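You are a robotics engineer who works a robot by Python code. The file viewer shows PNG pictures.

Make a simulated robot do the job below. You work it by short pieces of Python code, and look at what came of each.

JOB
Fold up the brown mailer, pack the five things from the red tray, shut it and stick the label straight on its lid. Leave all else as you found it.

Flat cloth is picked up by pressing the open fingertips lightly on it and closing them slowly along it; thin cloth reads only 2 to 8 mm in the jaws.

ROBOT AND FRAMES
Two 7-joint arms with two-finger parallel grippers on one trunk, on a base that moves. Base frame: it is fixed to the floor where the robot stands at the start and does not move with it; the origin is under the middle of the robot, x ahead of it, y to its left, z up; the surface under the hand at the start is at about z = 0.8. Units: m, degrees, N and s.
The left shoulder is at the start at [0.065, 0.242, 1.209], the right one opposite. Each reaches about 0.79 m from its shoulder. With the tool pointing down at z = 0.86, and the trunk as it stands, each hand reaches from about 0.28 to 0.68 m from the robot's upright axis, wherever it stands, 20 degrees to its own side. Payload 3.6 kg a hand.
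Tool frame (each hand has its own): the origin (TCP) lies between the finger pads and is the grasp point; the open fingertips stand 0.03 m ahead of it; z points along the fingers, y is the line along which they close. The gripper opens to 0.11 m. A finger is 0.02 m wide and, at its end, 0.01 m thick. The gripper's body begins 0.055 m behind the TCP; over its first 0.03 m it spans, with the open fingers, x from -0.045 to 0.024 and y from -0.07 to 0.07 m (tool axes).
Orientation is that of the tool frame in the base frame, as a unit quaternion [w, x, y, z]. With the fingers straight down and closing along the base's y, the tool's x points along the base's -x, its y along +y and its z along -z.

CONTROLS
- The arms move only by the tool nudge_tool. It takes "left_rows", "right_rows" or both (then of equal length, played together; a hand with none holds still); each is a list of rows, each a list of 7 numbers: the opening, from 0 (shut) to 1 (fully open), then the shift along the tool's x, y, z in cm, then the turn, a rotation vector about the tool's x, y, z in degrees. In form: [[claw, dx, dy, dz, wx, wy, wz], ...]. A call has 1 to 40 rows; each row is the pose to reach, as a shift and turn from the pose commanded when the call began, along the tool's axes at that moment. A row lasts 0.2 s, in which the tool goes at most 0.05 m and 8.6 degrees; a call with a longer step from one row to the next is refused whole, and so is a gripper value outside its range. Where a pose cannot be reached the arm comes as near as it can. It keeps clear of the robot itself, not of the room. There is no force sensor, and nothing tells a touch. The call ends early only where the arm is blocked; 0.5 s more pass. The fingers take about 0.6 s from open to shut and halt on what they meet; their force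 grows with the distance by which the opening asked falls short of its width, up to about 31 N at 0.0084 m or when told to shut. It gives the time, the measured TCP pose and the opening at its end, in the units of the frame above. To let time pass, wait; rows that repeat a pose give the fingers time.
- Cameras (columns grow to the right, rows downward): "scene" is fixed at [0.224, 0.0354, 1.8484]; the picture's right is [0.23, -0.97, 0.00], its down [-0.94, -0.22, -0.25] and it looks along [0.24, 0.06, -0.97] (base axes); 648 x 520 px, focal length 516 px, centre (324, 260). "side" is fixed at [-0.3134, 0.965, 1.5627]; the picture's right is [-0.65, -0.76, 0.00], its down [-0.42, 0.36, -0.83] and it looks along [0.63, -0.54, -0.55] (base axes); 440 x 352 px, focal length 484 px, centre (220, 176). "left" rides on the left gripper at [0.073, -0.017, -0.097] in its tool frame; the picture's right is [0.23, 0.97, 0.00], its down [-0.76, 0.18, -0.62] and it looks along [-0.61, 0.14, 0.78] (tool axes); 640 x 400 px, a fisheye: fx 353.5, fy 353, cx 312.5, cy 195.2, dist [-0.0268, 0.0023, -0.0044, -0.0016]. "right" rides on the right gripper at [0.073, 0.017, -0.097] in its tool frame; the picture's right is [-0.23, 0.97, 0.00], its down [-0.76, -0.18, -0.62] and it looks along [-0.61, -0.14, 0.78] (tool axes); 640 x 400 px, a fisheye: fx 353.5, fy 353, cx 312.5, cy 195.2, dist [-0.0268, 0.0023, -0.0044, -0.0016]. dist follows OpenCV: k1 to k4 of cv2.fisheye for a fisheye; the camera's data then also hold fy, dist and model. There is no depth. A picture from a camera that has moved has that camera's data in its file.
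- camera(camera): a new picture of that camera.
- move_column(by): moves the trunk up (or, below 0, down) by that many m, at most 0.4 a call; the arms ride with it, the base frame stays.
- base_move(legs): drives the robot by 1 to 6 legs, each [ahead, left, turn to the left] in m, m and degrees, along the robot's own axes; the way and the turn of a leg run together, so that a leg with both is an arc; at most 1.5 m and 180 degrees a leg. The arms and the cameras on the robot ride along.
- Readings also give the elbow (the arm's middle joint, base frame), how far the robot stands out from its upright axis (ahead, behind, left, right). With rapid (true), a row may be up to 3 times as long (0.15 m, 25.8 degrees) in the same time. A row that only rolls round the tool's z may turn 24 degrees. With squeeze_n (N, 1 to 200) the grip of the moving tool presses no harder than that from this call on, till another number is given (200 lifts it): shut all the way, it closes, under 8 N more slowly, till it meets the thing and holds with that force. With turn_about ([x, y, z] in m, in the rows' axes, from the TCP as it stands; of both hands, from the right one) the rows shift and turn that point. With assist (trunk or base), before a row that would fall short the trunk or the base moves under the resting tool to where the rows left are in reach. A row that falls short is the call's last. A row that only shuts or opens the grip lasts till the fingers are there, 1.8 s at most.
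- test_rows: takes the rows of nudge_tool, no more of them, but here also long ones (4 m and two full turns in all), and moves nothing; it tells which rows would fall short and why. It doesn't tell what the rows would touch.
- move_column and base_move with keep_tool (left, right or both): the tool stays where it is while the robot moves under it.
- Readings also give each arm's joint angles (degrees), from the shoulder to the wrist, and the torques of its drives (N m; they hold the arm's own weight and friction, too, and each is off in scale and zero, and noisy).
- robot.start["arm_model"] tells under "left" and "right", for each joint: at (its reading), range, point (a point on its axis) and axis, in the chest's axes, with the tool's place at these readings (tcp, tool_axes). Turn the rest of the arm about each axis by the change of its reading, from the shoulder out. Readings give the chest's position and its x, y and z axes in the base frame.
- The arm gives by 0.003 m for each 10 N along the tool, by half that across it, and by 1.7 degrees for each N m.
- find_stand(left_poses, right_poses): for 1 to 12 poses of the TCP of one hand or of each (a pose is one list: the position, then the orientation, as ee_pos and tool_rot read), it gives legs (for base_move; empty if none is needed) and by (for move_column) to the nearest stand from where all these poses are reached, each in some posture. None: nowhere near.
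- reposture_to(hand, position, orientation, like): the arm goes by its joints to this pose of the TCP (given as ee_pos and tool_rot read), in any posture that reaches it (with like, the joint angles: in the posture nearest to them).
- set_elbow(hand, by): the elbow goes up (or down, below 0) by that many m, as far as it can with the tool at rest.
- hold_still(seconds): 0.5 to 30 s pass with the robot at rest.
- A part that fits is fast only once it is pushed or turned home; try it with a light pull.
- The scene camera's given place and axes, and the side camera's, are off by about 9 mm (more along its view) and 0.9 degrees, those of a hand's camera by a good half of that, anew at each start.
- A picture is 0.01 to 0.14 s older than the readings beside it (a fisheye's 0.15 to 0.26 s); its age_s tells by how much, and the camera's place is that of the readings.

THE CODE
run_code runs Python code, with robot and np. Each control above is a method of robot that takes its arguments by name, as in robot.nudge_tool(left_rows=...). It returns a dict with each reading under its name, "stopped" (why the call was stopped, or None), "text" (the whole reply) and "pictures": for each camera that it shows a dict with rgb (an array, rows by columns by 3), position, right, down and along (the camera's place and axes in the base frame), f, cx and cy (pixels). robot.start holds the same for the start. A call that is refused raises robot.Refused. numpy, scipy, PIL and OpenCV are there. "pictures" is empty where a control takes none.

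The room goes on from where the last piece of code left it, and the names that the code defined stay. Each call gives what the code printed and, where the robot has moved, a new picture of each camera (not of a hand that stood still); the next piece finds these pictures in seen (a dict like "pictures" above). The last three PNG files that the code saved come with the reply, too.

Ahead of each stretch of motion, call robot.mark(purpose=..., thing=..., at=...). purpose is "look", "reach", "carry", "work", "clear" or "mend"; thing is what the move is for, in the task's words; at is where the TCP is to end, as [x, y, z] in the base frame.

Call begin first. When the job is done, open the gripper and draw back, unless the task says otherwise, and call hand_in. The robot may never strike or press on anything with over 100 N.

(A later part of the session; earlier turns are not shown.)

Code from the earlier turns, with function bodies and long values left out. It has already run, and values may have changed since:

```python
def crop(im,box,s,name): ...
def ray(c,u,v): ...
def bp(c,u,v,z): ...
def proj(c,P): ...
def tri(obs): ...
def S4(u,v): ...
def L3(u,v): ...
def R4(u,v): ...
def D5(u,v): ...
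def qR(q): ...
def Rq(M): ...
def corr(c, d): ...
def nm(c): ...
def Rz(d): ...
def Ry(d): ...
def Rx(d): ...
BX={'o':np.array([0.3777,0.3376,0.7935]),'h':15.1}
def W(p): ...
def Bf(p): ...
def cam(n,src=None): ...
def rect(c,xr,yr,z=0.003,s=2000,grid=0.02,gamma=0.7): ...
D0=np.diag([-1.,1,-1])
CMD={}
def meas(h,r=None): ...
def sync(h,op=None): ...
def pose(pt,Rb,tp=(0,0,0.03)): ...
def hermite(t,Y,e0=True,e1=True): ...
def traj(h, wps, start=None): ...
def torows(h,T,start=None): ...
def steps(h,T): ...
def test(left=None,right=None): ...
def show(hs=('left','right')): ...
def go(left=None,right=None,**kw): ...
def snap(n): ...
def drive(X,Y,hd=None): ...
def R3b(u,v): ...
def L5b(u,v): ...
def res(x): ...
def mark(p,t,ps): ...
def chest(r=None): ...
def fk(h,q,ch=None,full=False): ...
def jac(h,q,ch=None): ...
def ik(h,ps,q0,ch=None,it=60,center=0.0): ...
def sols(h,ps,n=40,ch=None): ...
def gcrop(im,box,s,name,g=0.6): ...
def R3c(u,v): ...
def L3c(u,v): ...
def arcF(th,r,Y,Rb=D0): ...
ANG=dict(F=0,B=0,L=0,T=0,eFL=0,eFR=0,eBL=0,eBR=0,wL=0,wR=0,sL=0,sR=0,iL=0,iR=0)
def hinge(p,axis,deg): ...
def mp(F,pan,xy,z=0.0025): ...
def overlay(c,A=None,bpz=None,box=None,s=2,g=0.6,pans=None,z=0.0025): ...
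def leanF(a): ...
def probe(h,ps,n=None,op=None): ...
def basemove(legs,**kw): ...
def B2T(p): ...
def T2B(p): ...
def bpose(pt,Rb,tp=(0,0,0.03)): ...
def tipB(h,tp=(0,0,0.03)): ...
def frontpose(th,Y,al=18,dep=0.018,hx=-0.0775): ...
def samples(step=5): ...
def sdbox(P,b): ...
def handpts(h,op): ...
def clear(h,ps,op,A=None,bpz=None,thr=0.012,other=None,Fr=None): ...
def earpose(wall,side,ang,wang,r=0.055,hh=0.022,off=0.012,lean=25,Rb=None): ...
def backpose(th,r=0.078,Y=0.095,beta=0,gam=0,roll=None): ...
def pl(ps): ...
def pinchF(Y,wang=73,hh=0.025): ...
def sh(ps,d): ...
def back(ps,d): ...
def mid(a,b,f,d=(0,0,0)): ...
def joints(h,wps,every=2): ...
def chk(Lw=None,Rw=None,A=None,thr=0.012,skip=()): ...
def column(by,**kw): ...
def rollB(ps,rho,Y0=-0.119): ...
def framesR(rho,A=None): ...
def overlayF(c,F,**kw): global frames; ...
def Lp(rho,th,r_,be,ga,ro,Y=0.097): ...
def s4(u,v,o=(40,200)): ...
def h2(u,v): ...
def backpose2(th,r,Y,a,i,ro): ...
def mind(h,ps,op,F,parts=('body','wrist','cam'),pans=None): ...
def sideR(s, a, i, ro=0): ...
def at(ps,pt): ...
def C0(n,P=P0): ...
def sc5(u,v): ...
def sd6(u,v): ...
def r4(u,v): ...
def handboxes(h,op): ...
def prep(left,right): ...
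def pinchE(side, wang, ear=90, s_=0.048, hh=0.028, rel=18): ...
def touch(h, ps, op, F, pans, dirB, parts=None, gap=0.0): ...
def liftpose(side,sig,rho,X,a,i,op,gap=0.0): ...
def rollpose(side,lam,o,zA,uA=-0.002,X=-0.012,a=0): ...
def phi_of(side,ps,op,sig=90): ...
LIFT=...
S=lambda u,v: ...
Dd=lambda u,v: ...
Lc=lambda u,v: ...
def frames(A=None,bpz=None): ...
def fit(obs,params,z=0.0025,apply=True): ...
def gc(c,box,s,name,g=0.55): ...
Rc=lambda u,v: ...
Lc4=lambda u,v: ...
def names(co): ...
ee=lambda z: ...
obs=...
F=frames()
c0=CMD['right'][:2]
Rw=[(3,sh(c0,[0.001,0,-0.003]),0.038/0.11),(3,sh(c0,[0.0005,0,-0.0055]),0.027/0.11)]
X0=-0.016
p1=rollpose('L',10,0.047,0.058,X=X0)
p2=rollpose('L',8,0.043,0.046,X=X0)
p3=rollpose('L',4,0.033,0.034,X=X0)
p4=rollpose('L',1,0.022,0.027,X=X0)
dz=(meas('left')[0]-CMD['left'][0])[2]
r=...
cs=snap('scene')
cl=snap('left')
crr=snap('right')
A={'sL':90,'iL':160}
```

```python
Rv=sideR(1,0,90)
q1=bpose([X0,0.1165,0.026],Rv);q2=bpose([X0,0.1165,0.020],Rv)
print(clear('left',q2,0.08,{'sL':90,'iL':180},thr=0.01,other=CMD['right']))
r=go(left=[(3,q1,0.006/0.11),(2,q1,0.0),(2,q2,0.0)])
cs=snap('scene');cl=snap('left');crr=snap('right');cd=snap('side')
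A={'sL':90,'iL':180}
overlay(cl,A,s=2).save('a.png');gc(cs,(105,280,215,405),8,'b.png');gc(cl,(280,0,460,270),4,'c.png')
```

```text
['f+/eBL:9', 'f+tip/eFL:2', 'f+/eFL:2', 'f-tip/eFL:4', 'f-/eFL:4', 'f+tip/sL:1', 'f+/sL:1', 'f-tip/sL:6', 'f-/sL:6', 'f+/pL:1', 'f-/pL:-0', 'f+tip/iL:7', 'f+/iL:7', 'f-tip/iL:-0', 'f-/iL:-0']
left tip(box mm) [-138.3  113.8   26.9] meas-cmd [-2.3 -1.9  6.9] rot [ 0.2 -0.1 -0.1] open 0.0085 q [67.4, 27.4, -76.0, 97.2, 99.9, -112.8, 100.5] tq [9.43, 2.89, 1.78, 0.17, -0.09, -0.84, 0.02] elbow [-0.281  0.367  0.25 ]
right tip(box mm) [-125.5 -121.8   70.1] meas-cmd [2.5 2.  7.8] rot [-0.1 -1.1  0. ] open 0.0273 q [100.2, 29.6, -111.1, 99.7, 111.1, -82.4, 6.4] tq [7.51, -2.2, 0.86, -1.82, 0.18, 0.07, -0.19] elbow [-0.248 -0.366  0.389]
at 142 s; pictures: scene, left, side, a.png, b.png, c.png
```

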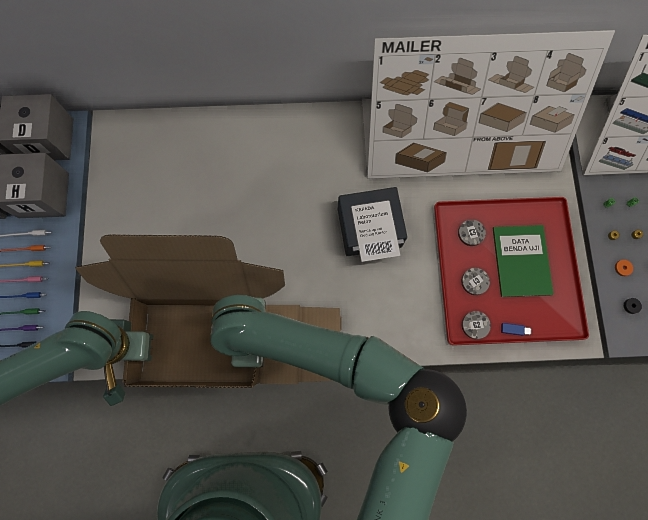

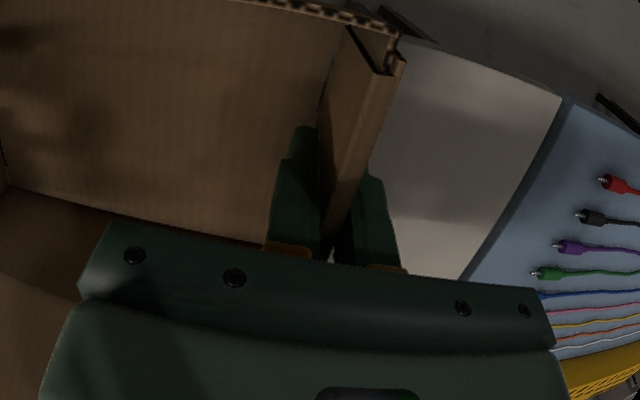

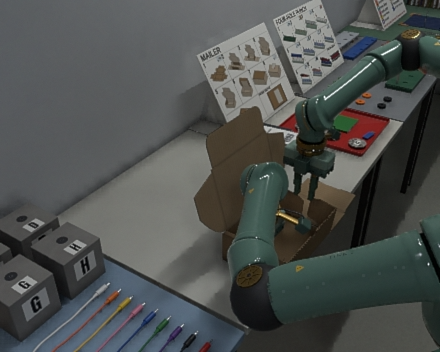

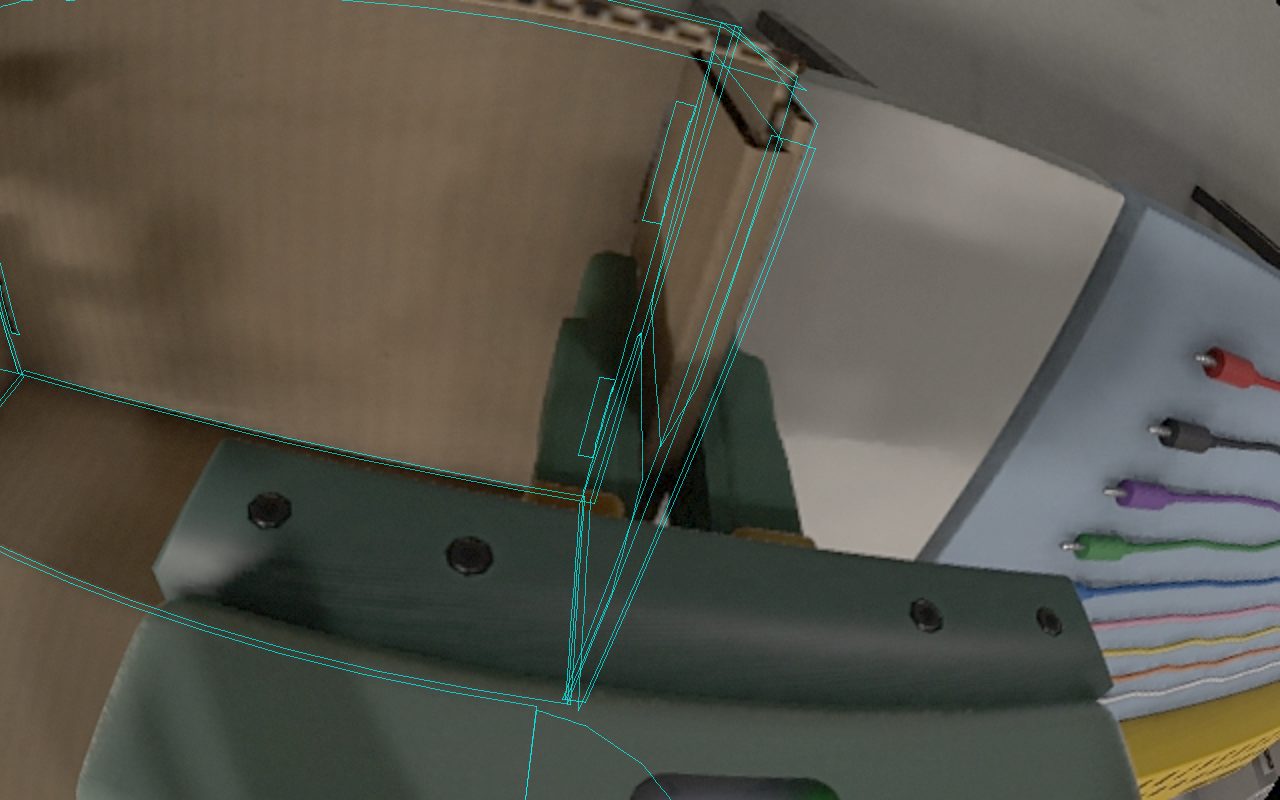

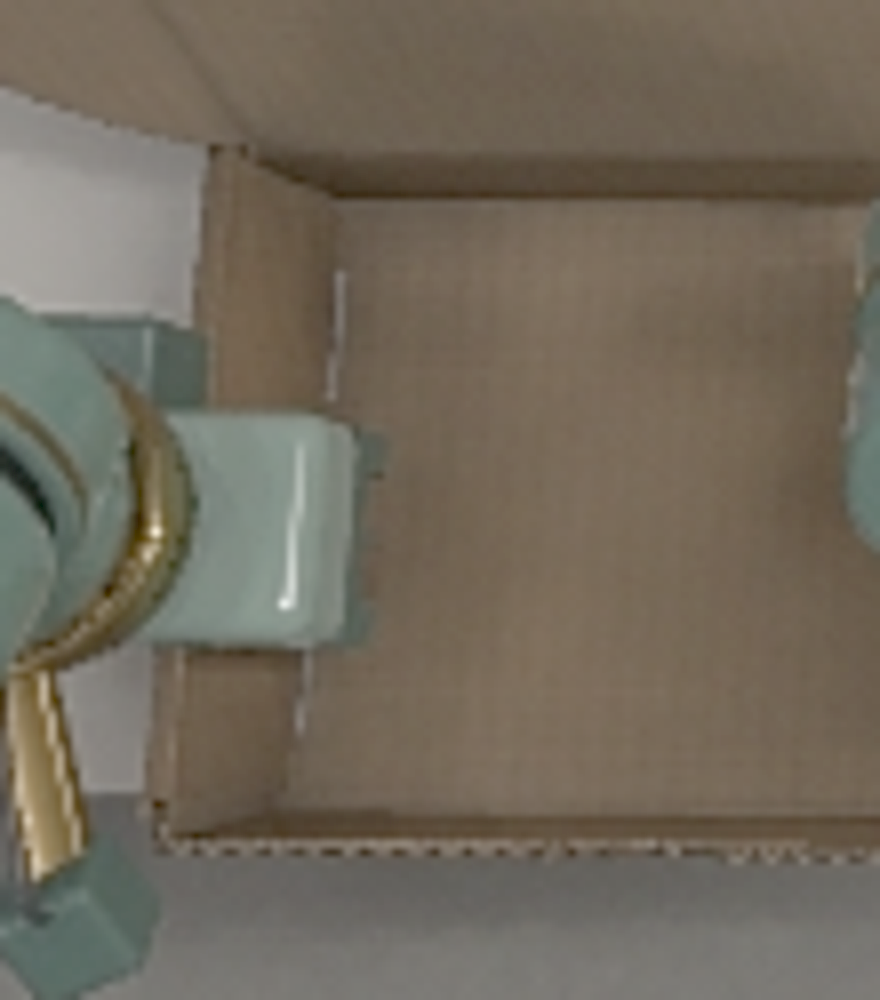

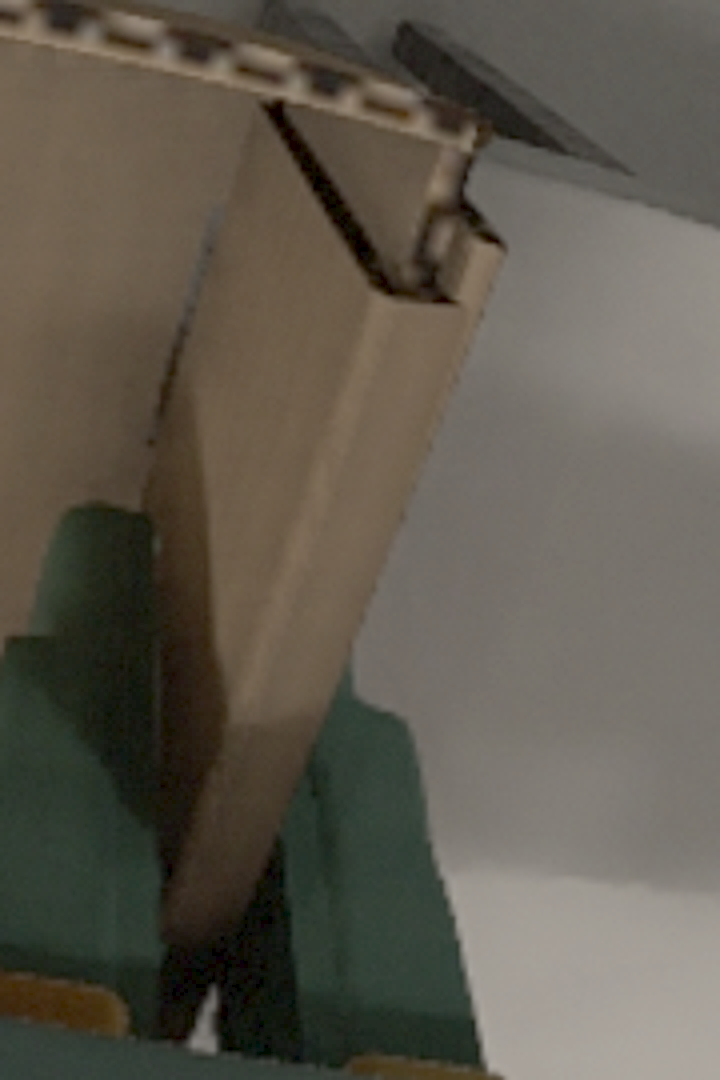

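```python
ANG.update(sL=90,iL=180,sR=0,iR=0,F=85,B=86,eFL=90,eBL=90)
LPr=[liftpose('R',*b) for b in LIFT]
for p,b in zip(LPr,LIFT):
    print(b, np.round(Bf(p[0]+p[1]@[0,0,0.03])*1000,1), clear('right',p,b[5],{'sR':b[0]},thr=0.006,other=CMD['left']))
undR=sh(LPr[0],[-0.001,0,-0.006])
w1=bpose([0.0,-0.125,0.100],Rz(80)@D0)
w2=bpose([-0.075,-0.175,0.105],sideR(-1,10,78))
w3=pose([-0.255,-0.195,0.030],sideR(-1,-48,45))
w4=sh(undR,[-0.030,-0.008,0.004])
Rw=[(2,w1,0.24),(7,w2,0.1),(7,w3,0),(3,w4,0),(3,undR,0)]
chk(None,Rw,thr=0.008)
test(None,Rw)
test(None,Rw+[(2,p,b[5]) for p,b in zip(LPr,LIFT)])
```

```text
(0, 0.056, -0.067, -62, 33, 0) [-199.1 -173.4  -32.2] ['f+/sR:0', 'f+/pR:4', 'table:-0']
(14, 0.056, -0.067, -60, 33, 0) [-199.3 -178.5  -12.3] ['f+/sR:0', 'f+/pR:2', 'f+/iR:3', 'table:-0']
(30, 0.06, -0.062, -52, 31, 0) [-194.4 -180.2   12.9] ['f+tip/sR:3', 'f+/sR:2', 'f+tip/pR:6', 'f+/pR:0', 'f+/iR:0', 'table:5']
(48, 0.07, -0.047, -38, 28, 0.12) [-181.2 -177.6   38.3] ['f+tip/sR:0', 'f+tip/pR:1', 'f+tip/iR:3', 'f+/iR:0', 'body/iR:2']
(66, 0.092, -0.032, -22, 25, 0.35) [-167.2 -174.3   63.1] ['f+tip/iR:0']
(86, 0.116, -0.02, -10, 24, 0.6) [-153.3 -146.8   86.4] ['f+tip/iR:0']
1 right ['f-tip/eBR:7', 'f+tip/eFR:8']
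25 right ['table:7']
26 right ['f+/sR:6', 'table:1']
right rows 26 max step [0.029 7.941]
every row is in reach
right rows 38 max step [0.027 7.997]
every row is in reach
at 142 s; pictures: scene, side
```

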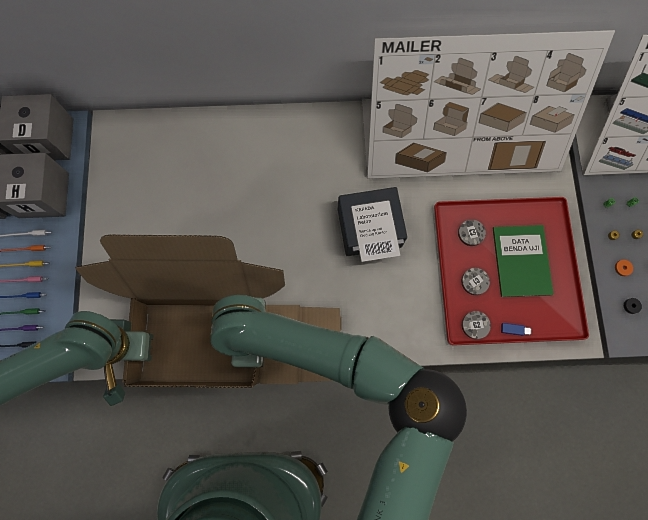

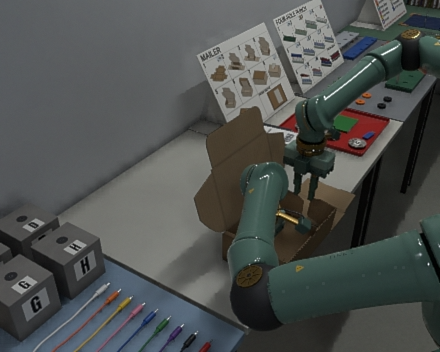

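```python
LIFTR=[(0,0.056,-0.071,-62,33,0),(14,0.056,-0.071,-60,33,0),(30,0.06,-0.064,-52,31,0),(48,0.07,-0.050,-38,28,0.12),(66,0.092,-0.036,-22,25,0.35),(86,0.116,-0.026,-10,24,0.6)]
LPr=[liftpose('R',*b) for b in LIFTR]
undR=sh(LPr[0],[-0.001,0,-0.005]);w4=sh(undR,[-0.030,-0.008,0.004])
Rw=[(2,w1,0.24),(7,w2,0.1),(7,w3,0),(3,w4,0),(3,undR,0)]
mark('reach','right side wall of the mailer',undR)
r=go(right=Rw)
cs=snap('scene');cl=snap('left');crr=snap('right');cd=snap('side')
overlay(cl,s=2).save('a.png');overlay(crr,s=2).save('b.png');overlay(cs,box=(20,180,380,440),s=3).save('c.png')
```

```text
left tip(box mm) [-138.2  114.    26.7] meas-cmd [-2.2 -1.7  6.7] rot [ 0.3 -0.2 -0.1] open 0.0085 q [67.6, 27.6, -76.0, 97.6, 100.1, -113.0, 100.8] tq [9.59, 2.7, 2.04, -0.19, -0.66, -0.6, 0.05] elbow [-0.281  0.367  0.25 ]
right tip(box mm) [-202.7 -175.   -22.9] meas-cmd [ 1.4 -1.8  2.6] rot [-0.5 -0.  -0.1] open 0.0001 q [1.7, 53.1, -46.9, 123.7, -9.9, -40.3, 160.6] tq [4.2, 4.36, 3.5, 4.47, -0.56, 0.29, -0.11] elbow [-0.535 -0.471  0.183]
at 148 s; pictures: scene, right, side, a.png, b.png, c.png
```

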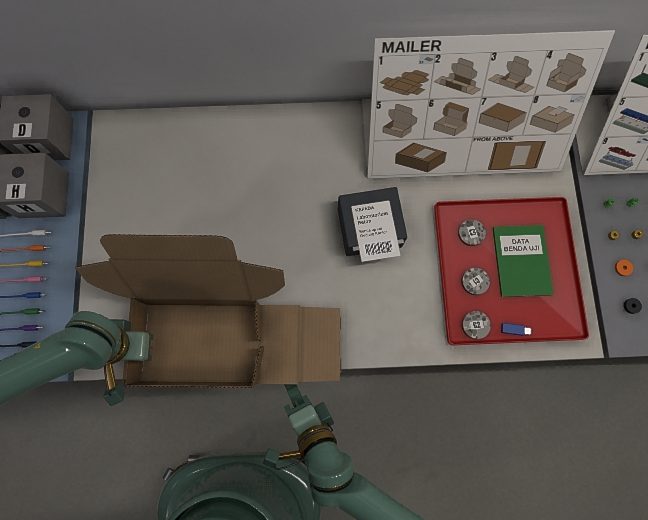

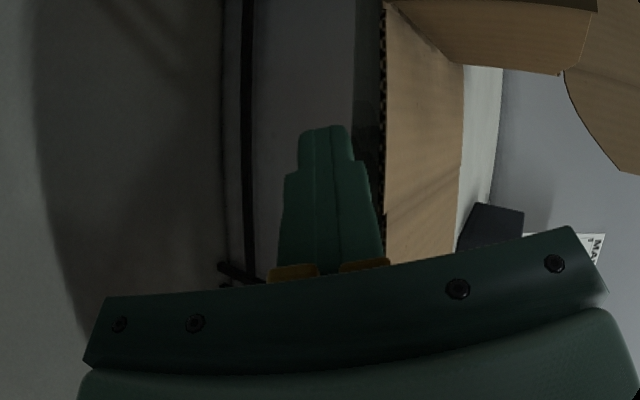

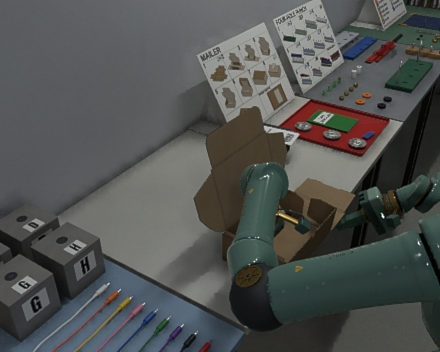

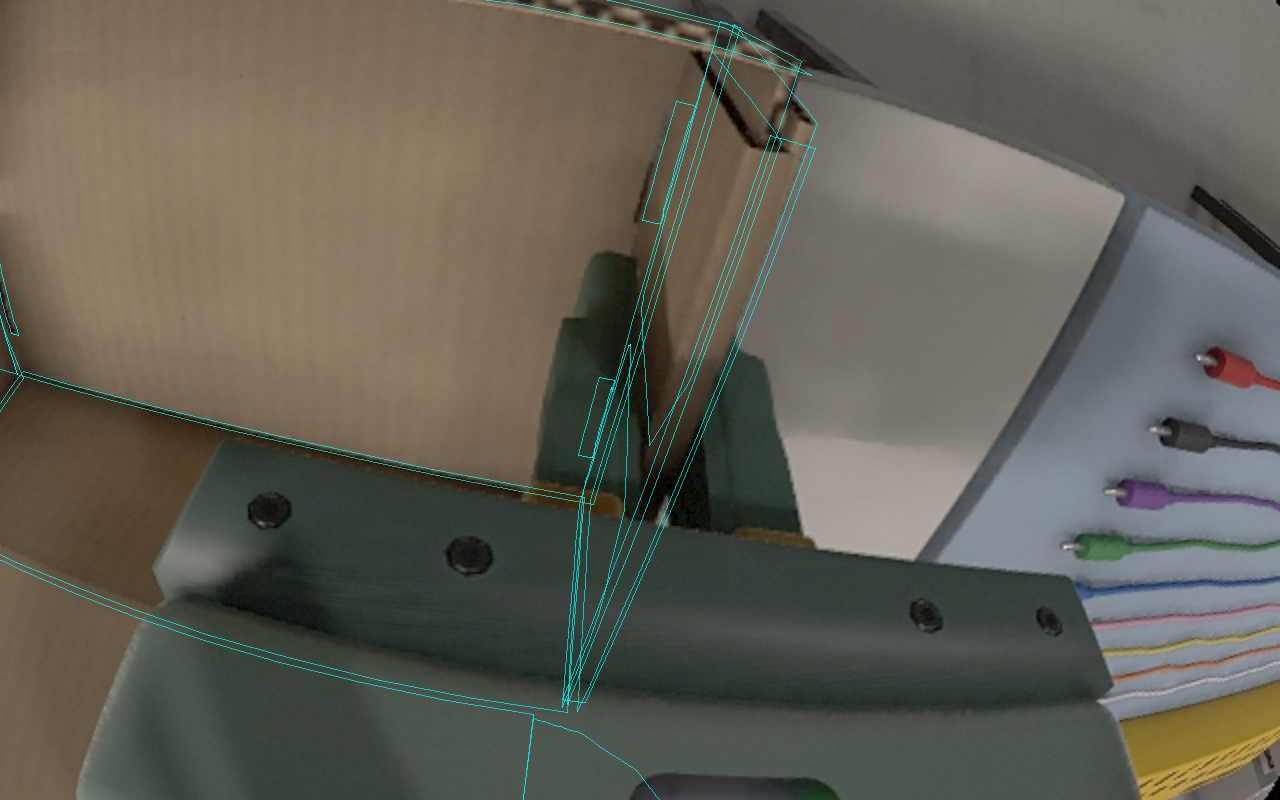

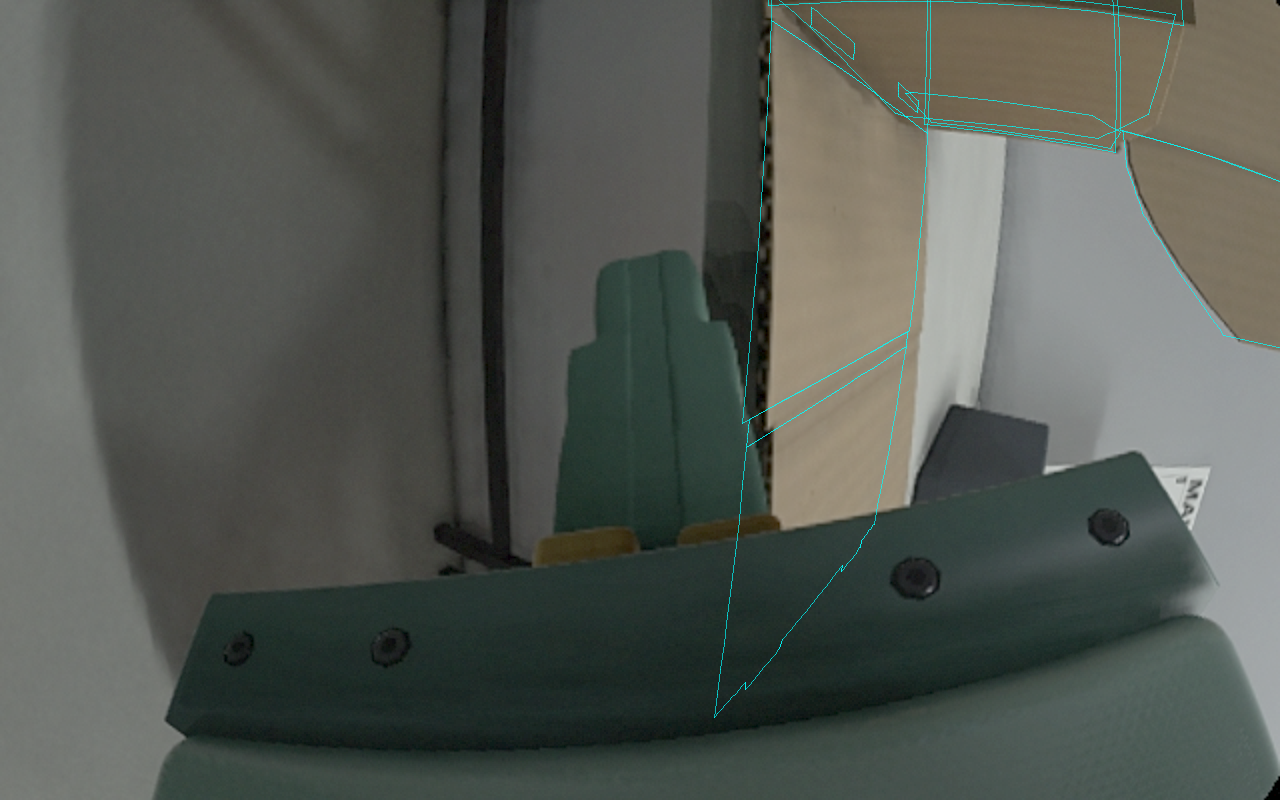

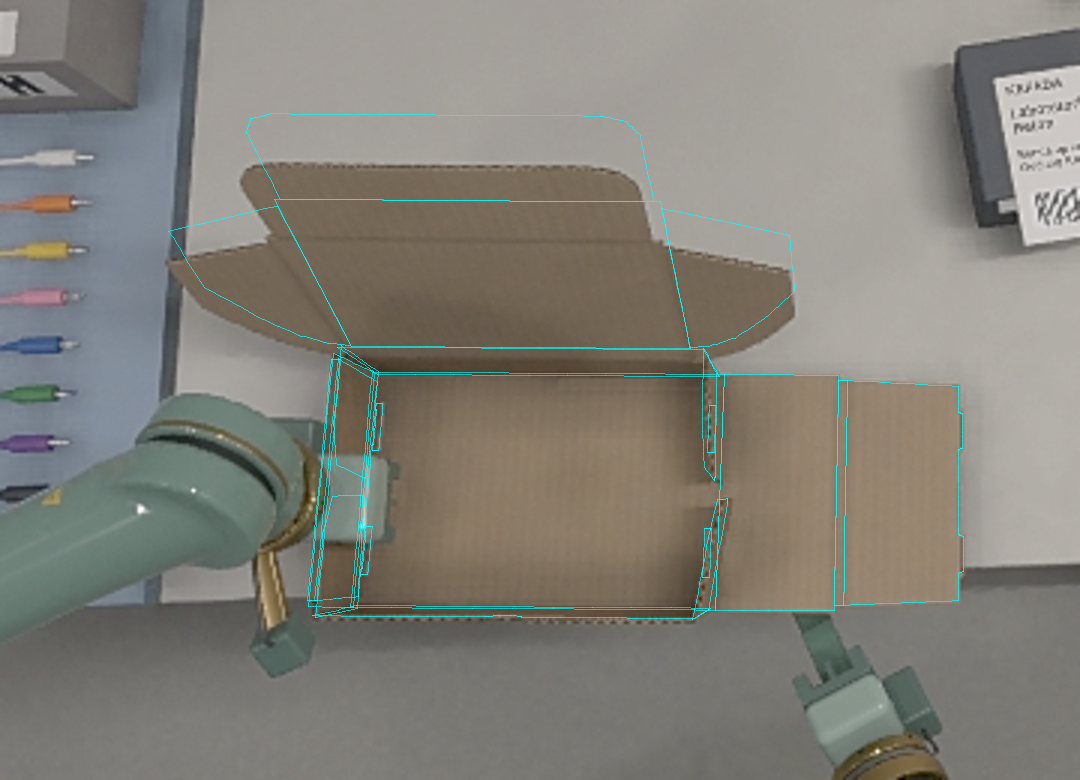

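```python
ANG.update(B=90.5,F=85)
CMD['right'][0]=CMD['right'][0]+Rz(BX['h'])@np.array([0.001,-0.0015,0.002])
XS=[-0.026,-0.022,-0.018,-0.016,-0.016,-0.016]
ROLL2=[(62,.068,.054,-4),(42,.066,.054,0),(22,.058,.053,0),(9,.044,.046,0),(4,.033,.034,0),(1,.022,.027,0)]
RPr=[rollpose('R',l,o,z,X=X,a=a) for (l,o,z,a),X in zip(ROLL2,XS)]
Lift=[(2,p,b[5]) for p,b in zip(LPr,LIFTR)];Roll=[(3,p,b[1]/0.11) for p,b in zip(RPr,ROLL2)]
test(None,Lift+Roll)
for p,b in zip(LPr[-2:]+RPr,[0.35,0.6]+[b[1]/0.11 for b in ROLL2]): print([c for c in clear('right',p,b,{'sR':90,'iR':120},thr=0.02,other=CMD['left']) if not c.startswith('f')])
```

```text
right rows 30 max step [0.02  8.324]
right hand would fall short: row 19, 20, 21, 22, 23, 24, 25, 26, 27, 28, 29, 30 (row 19: joint 3, 7 at its end (1 is at the shoulder); short by 0.003 m and 5.0 degrees; another posture of the arm reaches the last pose; with assist the robot looks for a place from which the rows are in reach)
[]
[]
[]
[]
[]
[]
[]
[]
at 148 s; pictures: scene, side
```

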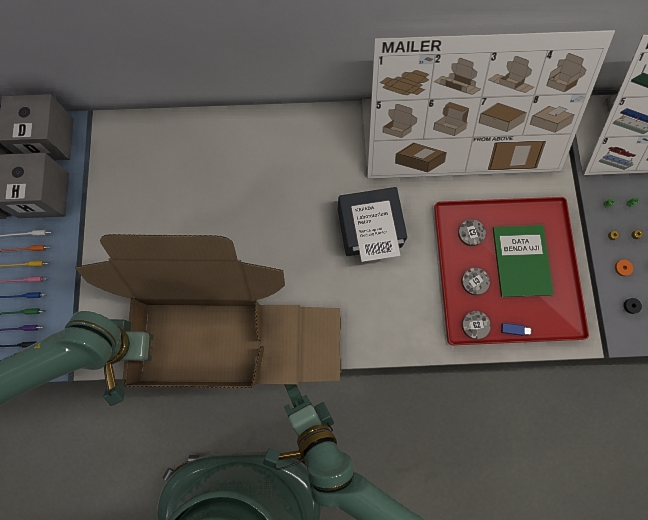

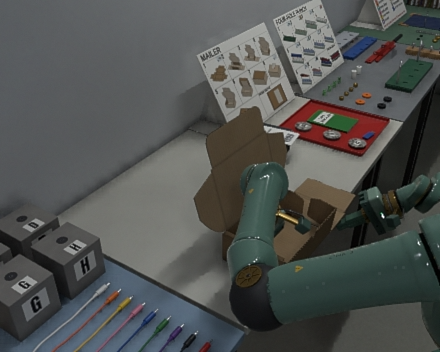

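```python
def tst(Lw,Rw):
    T,n=prep(Lw,Rw);idx=list(range(n)) if n<=40 else sorted(set(np.linspace(0,n-1,40).round().astype(int)))
    return n,robot.test_rows(**{h+'_rows':torows(h,[T[h][i] for i in idx]) for h in T})['text'][:230]
var={'A':([-62,-60,-52,-38,-22,-10],[33,33,31,28,25,24],[-4,0,0,0,0,0]),
'B':([-62,-58,-45,-28,-12,0],[33,33,31,28,25,24],[4,4,2,0,0,0]),
'C':([-62,-60,-52,-38,-22,-10],[33,35,36,36,35,34],[-4,0,0,0,0,0]),
'D':([-62,-55,-40,-20,-5,8],[33,34,34,33,32,30],[10,8,4,0,0,0]),
'E':([-62,-60,-55,-45,-32,-22],[33,31,28,24,20,18],[-15,-8,-4,0,0,0])}
for k,(aa,ii,ra) in var.items():
    Ls=[(b[0],b[1],b[2],a,i,b[5]) for b,a,i in zip(LIFTR,aa,ii)]
    P=[liftpose('R',*b) for b in Ls]
    Q=[rollpose('R',l if (j or ii[-1]<28) else 54,o,z,X=X,a=a) for j,((l,o,z,_),X,a) in enumerate(zip(ROLL2,XS,ra))]
    print(k,tst(None,[(2,p,b[5]) for p,b in zip(P,Ls)]+[(3,p,b[1]/0.11) for p,b in zip(Q,ROLL2)]))
```

```text
A (30, 'right hand would fall short: row 19, 20, 21, 22, 23, 24, 25, 26, 27, 28, 29, 30 (row 19: joint 3, 7 at its end (1 is at the shoulder); short by 0.003 m and 5.0 degrees; another posture of the arm reaches the last pose; with assist')
B (31, 'right hand would fall short: row 20, 21, 22, 23, 24, 25, 26, 27, 28, 29, 30, 31 (row 20: joint 3, 7 at its end (1 is at the shoulder); short by 0.003 m and 6.0 degrees; another posture of the arm reaches the last pose; with assist')
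C (30, 'every row is in reach')
D (31, 'right hand would fall short: row 21, 22, 23, 24, 25, 26, 27, 28, 29, 30, 31 (row 21: joint 3, 7 at its end (1 is at the shoulder); short by 0.005 m and 9.0 degrees; another posture of the arm reaches the last pose; with assist the')
E (30, 'right hand would fall short: row 19, 20, 21, 22, 23, 24, 25, 26, 27, 28, 29, 30 (row 19: joint 3, 7 at its end (1 is at the shoulder); short by 0.003 m and 8.0 degrees; another posture of the arm reaches the last pose; with assist')
at 148 s; pictures: scene, side
```

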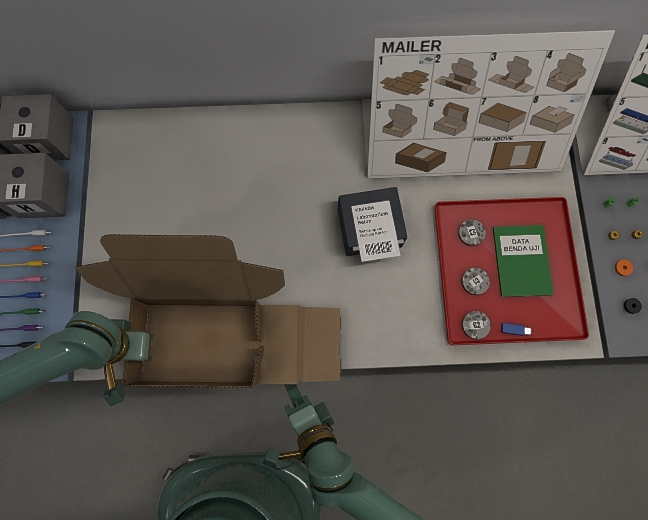

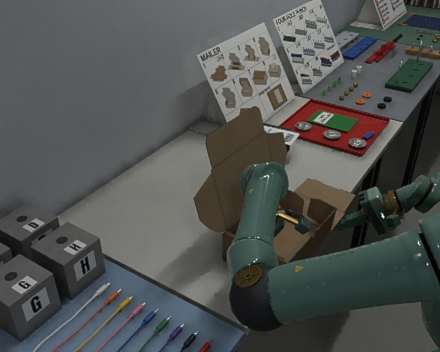

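```python
var={'C':([-62,-60,-52,-38,-22,-10],[33,35,36,36,35,34],[-4,0,0,0,0,0]),
'F':([-62,-60,-54,-42,-26,-12],[33,33,33,34,36,37],[-5,0,0,0,0,0]),
'G':([-62,-60,-56,-46,-30,-14],[33,35,36,37,38,39],[-6,0,0,0,0,0])}
PL={}
for k,(aa,ii,ra) in var.items():
    Ls=[(b[0],b[1],b[2],a,i,b[5]) for b,a,i in zip(LIFTR,aa,ii)]
    P=[liftpose('R',*b) for b in Ls]
    Q=[rollpose('R',l if j else 50,o,z+(0 if j else 0.004),X=X,a=a) for j,((l,o,z,_),X,a) in enumerate(zip(ROLL2,XS,ra))]
    PL[k]=([(2,p,b[5]) for p,b in zip(P,Ls)],[(3,p,b[1]/0.11) for p,b in zip(Q,ROLL2)])
    print(k,tst(None,PL[k][0]+PL[k][1]))
    for p,b in zip(P,Ls): print('  ',b[0],np.round(T2B(Bf(p[0]+p[1]@[0,0,0.03]))*1000),clear('right',p,b[5],{'sR':b[0]},thr=0.004))
```

```text
C (30, 'every row is in reach')
   0 [ -71. -175.  -21.] ['f+tip/sR:0', 'table:4']
   14 [ -71. -178.   -3.] ['f+tip/sR:0', 'f+tip/pR:3', 'table:6']
   30 [ -64. -207.  -31.] ['body/iR:0', 'table:-3']
   48 [ -52. -196.   24.] ['body/iR:0']
   66 [ -40. -178.   64.] ['f+tip/iR:0']
   86 [ -29. -153.   89.] ['f+tip/iR:0']
F (30, 'every row is in reach')
   0 [ -71. -175.  -21.] ['f+tip/sR:0', 'table:4']
   14 [ -71. -178.   -2.] ['f+tip/sR:0', 'f+tip/pR:3', 'table:7']
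   30 [ -64. -182.   13.] ['f+tip/sR:3', 'f+/sR:3', 'f+/pR:1', 'f+/iR:0', 'table:7']
   48 [ -52. -183.   35.] ['f+/iR:0', 'body/iR:1']
   66 [ -41. -178.   65.] ['f+tip/iR:0']
   86 [ -30. -155.   90.] ['f+tip/iR:0']
G (31, 'every row is in reach')
   0 [ -71. -175.  -21.] ['f+tip/sR:0', 'table:4']
   14 [ -71. -178.   -3.] ['f+tip/sR:0', 'f+tip/pR:3', 'table:6']
   30 [ -64. -183.   11.] ['f+tip/sR:4', 'f+/sR:1', 'f+/pR:0', 'f+/iR:0', 'table:7']
   48 [ -53. -204.   16.] ['body/iR:0', 'table:2']
   66 [ -42. -178.   65.] ['f+tip/iR:0']
   86 [ -31. -156.   91.] ['f+tip/iR:0']
at 148 s; pictures: scene, side
```

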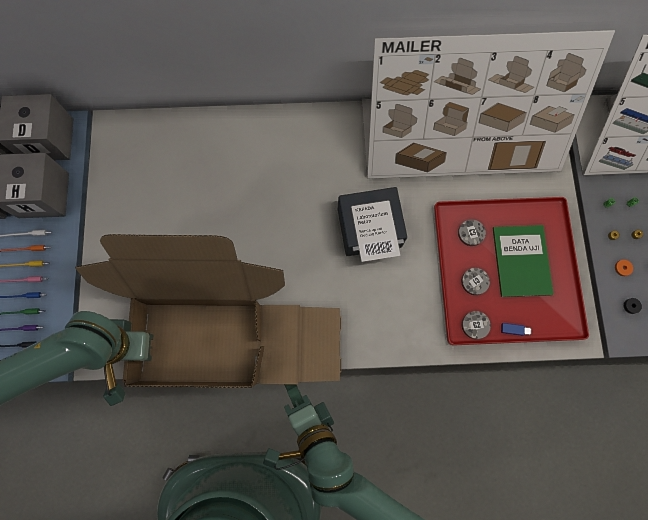

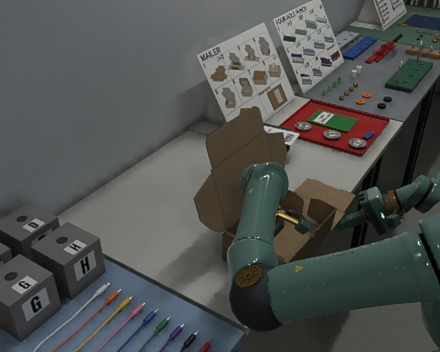

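```python
Lift,Roll=PL['F']
mark('work','right side wall of the mailer',Lift[-1][1])
r=go(right=Lift)
cs=snap('scene');cl=snap('left');crr=snap('right');cd=snap('side')
A={'sR':87,'eFR':88}
overlay(cd,A,box=(150,90,400,352),s=4).save('a.png');overlay(crr,A,s=2).save('b.png');overlay(cs,A,box=(60,215,350,410),s=4).save('c.png')
print(tst(None,Roll))
```

```text
left tip(box mm) [-136.7  113.2   25.2] meas-cmd [-0.7 -2.5  5.2] rot [ 0.3 -0.4  0.8] open 0.0084 q [67.4, 27.4, -76.0, 97.1, 99.6, -112.7, 101.1] tq [8.27, 1.5, 1.81, 1.39, -0.08, -0.36, -0.32] elbow [-0.281  0.367  0.25 ]
right tip(box mm) [-160.8 -153.8   89.2] meas-cmd [ 0.6  1.1 -0.8] rot [-0.1 -0.3 -0.1] open 0.066 q [70.6, 67.0, -89.6, 113.4, 123.2, -33.9, 41.1] tq [10.69, 1.97, 6.26, 1.29, 0.27, 0.65, -0.11] elbow [-0.402 -0.514  0.322]
(18, 'every row is in reach')
at 151 s; pictures: scene, right, side, a.png, b.png, c.png
```

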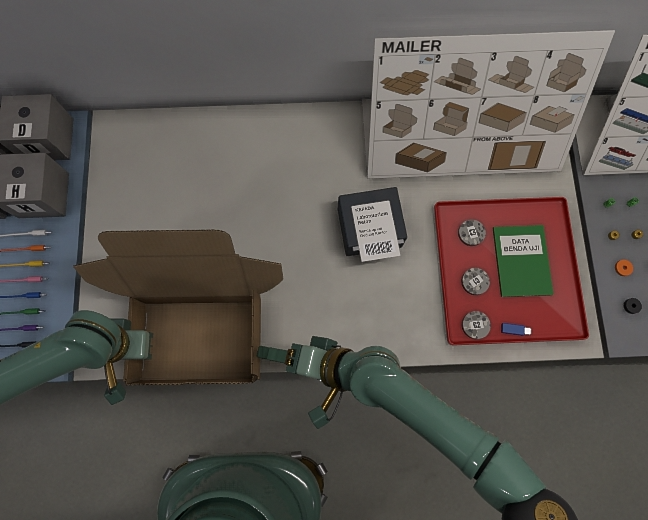

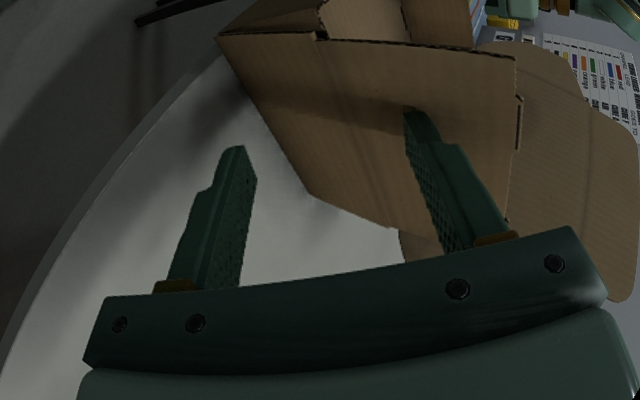

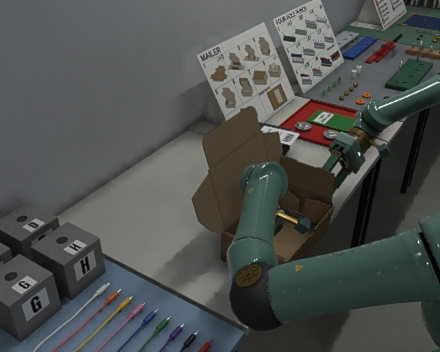

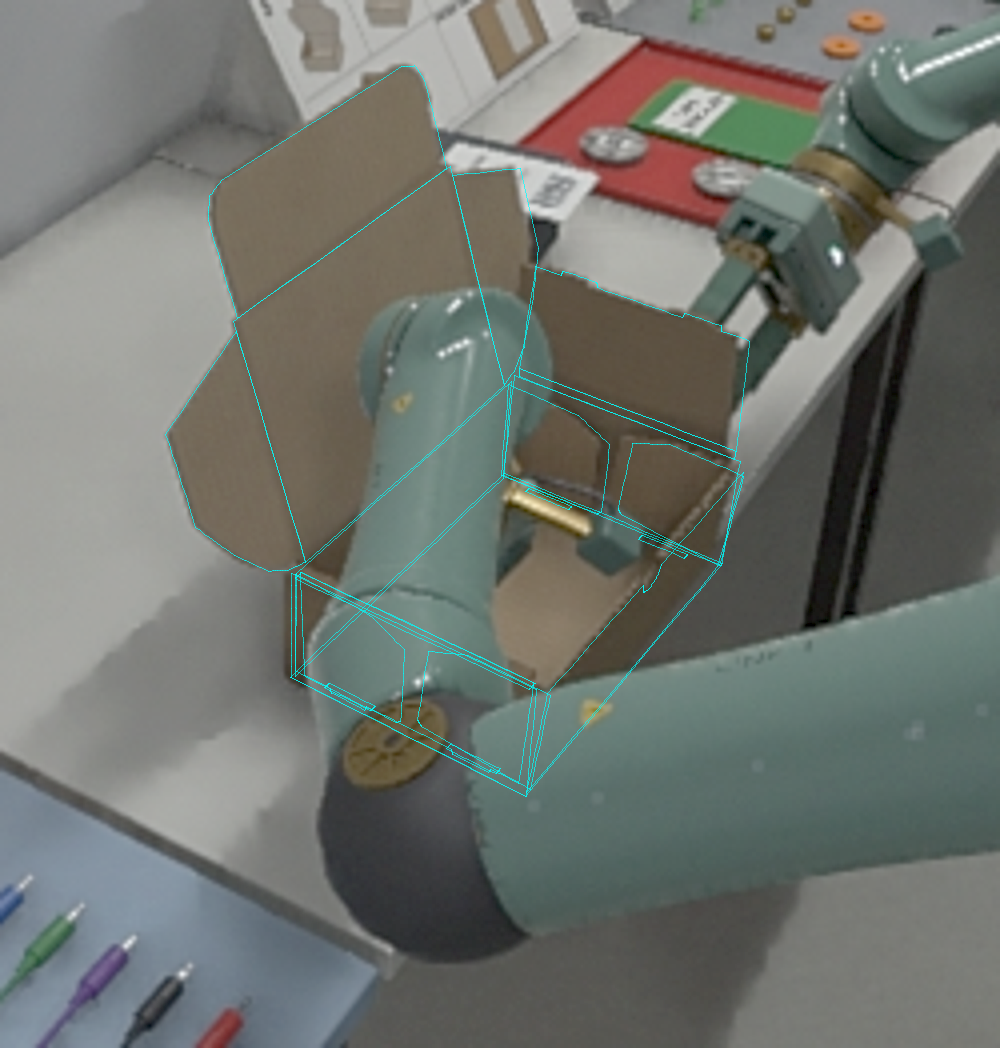

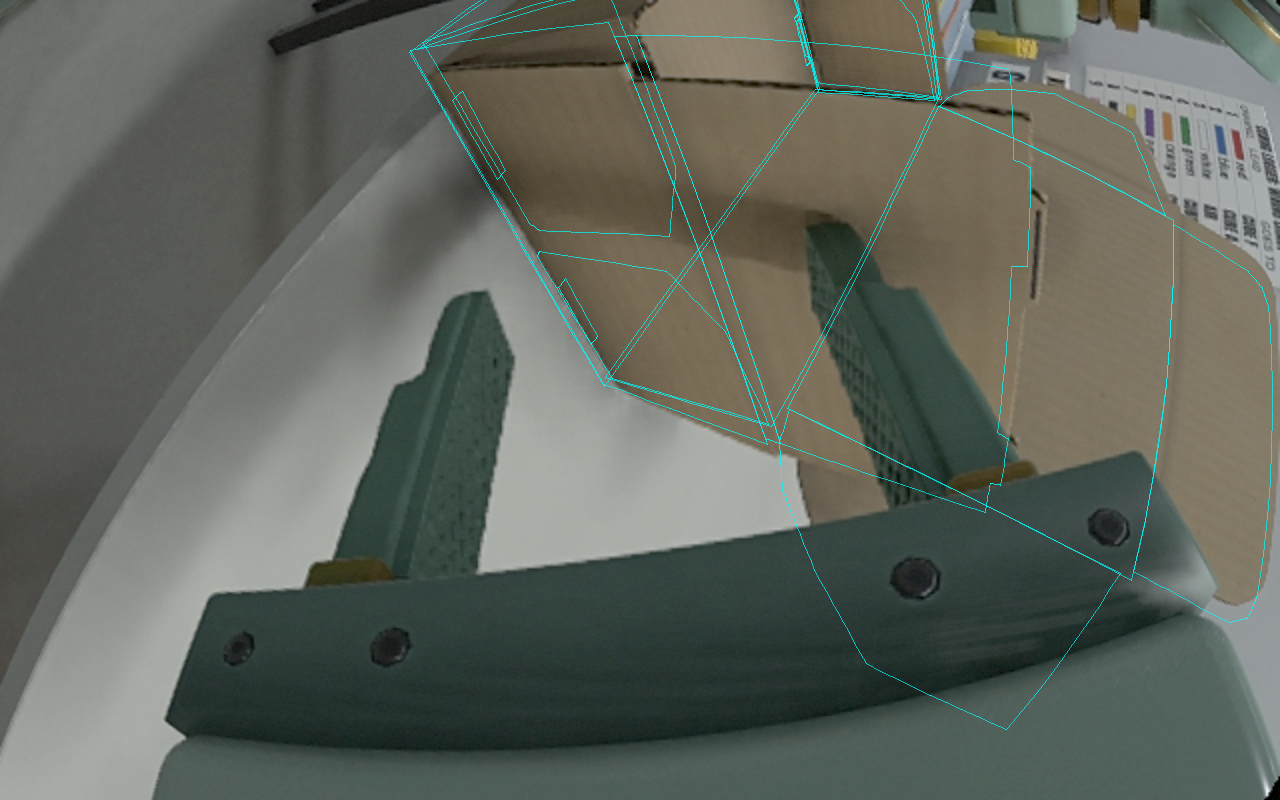

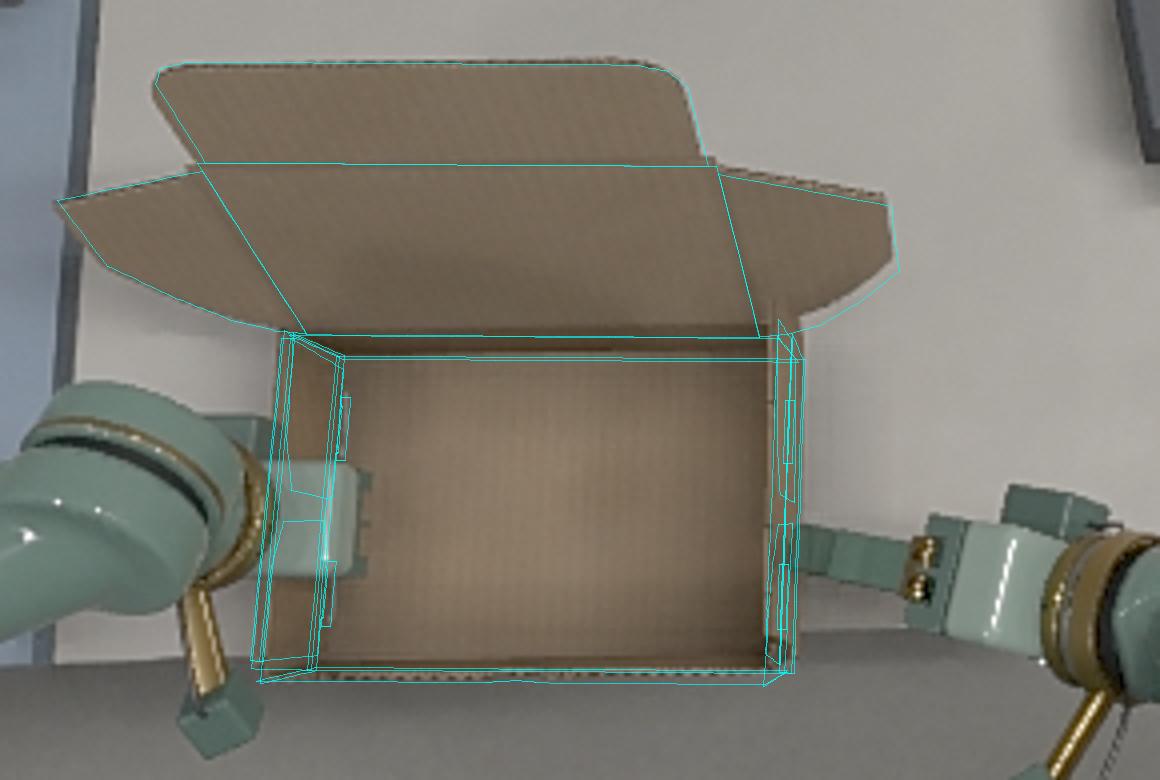

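```python
D4=lambda u,v:(150+u/4-.5,90+v/4-.5)
ANG.update(sR=87,eFR=88,eBR=88)
obs=[(cs,'wL',(274,176),S(54,203)),(cs,'wR',(274,-176),S(885,194)),(cs,'wR',(219,-176),S(892,258)),(cs,'base',(77.5,111),S(342,354)),(cs,'F',(-153.5,115.5),S(261,676),0.00125),(cs,'F',(-153.5,-115.5),S(766,674),0.00125),
(cd,'wL',(274,176),D4(164,433)),(cd,'iR',(-70.5,-277.3),D4(738,339)),(cd,'iR',(70.5,-277.3),D4(520,262)),
(crr,'iR',(-70.5,-277.3),Rc(1028,120),0),(crr,'sR',(-77.5,-196.5),Rc(632,67),0),(crr,'sR',(-77.5,-119),Rc(436,70),0),(crr,'sR',(77.5,-119),Rc(620,389),0),(crr,'sR',(77.5,-196.5),Rc(778,454),0),(crr,'F',(-153.5,-115.5),Rc(636,22),0.00125)]
fit(obs,['x','y','h','z','r','sR','iR','F','L'])
overlay(crr,s=2).save('b.png');overlay(cs,box=(60,215,350,410),s=4).save('c.png')
F=frames();print([np.round(mp(F,'base',q,0)*1000,1) for q in [(-77.5,119),(77.5,119),(-77.5,-119),(77.5,-119)]])
```

```text
{'x': -118.9, 'y': 2.3, 'h': -1.1, 'z': 4.6, 'r': 0.8, 'sR': 87.0, 'iR': 1.6, 'F': 86.0, 'L': -16.6} res [-3.9  0.1 -0.7 -0.2 -0.5 -1.  -1.2 -1.6 -2.6 -0.6 -0.5 -2.3  0.4 -1.7 -0.8 -1.3 -0.2 -0.  -0.2 -0.1 -1.5 -3.3 -3.9  1.9  0.1  1.8  1.2  0.5  0.1 -0.5]
[array([-194.1,  122.7,    6.3]), array([-39.2, 119.8,   6.3]), array([-198.5, -115.3,    2.8]), array([ -43.6, -118.1,    2.8])]
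at 151 s; pictures: b.png, c.png
```

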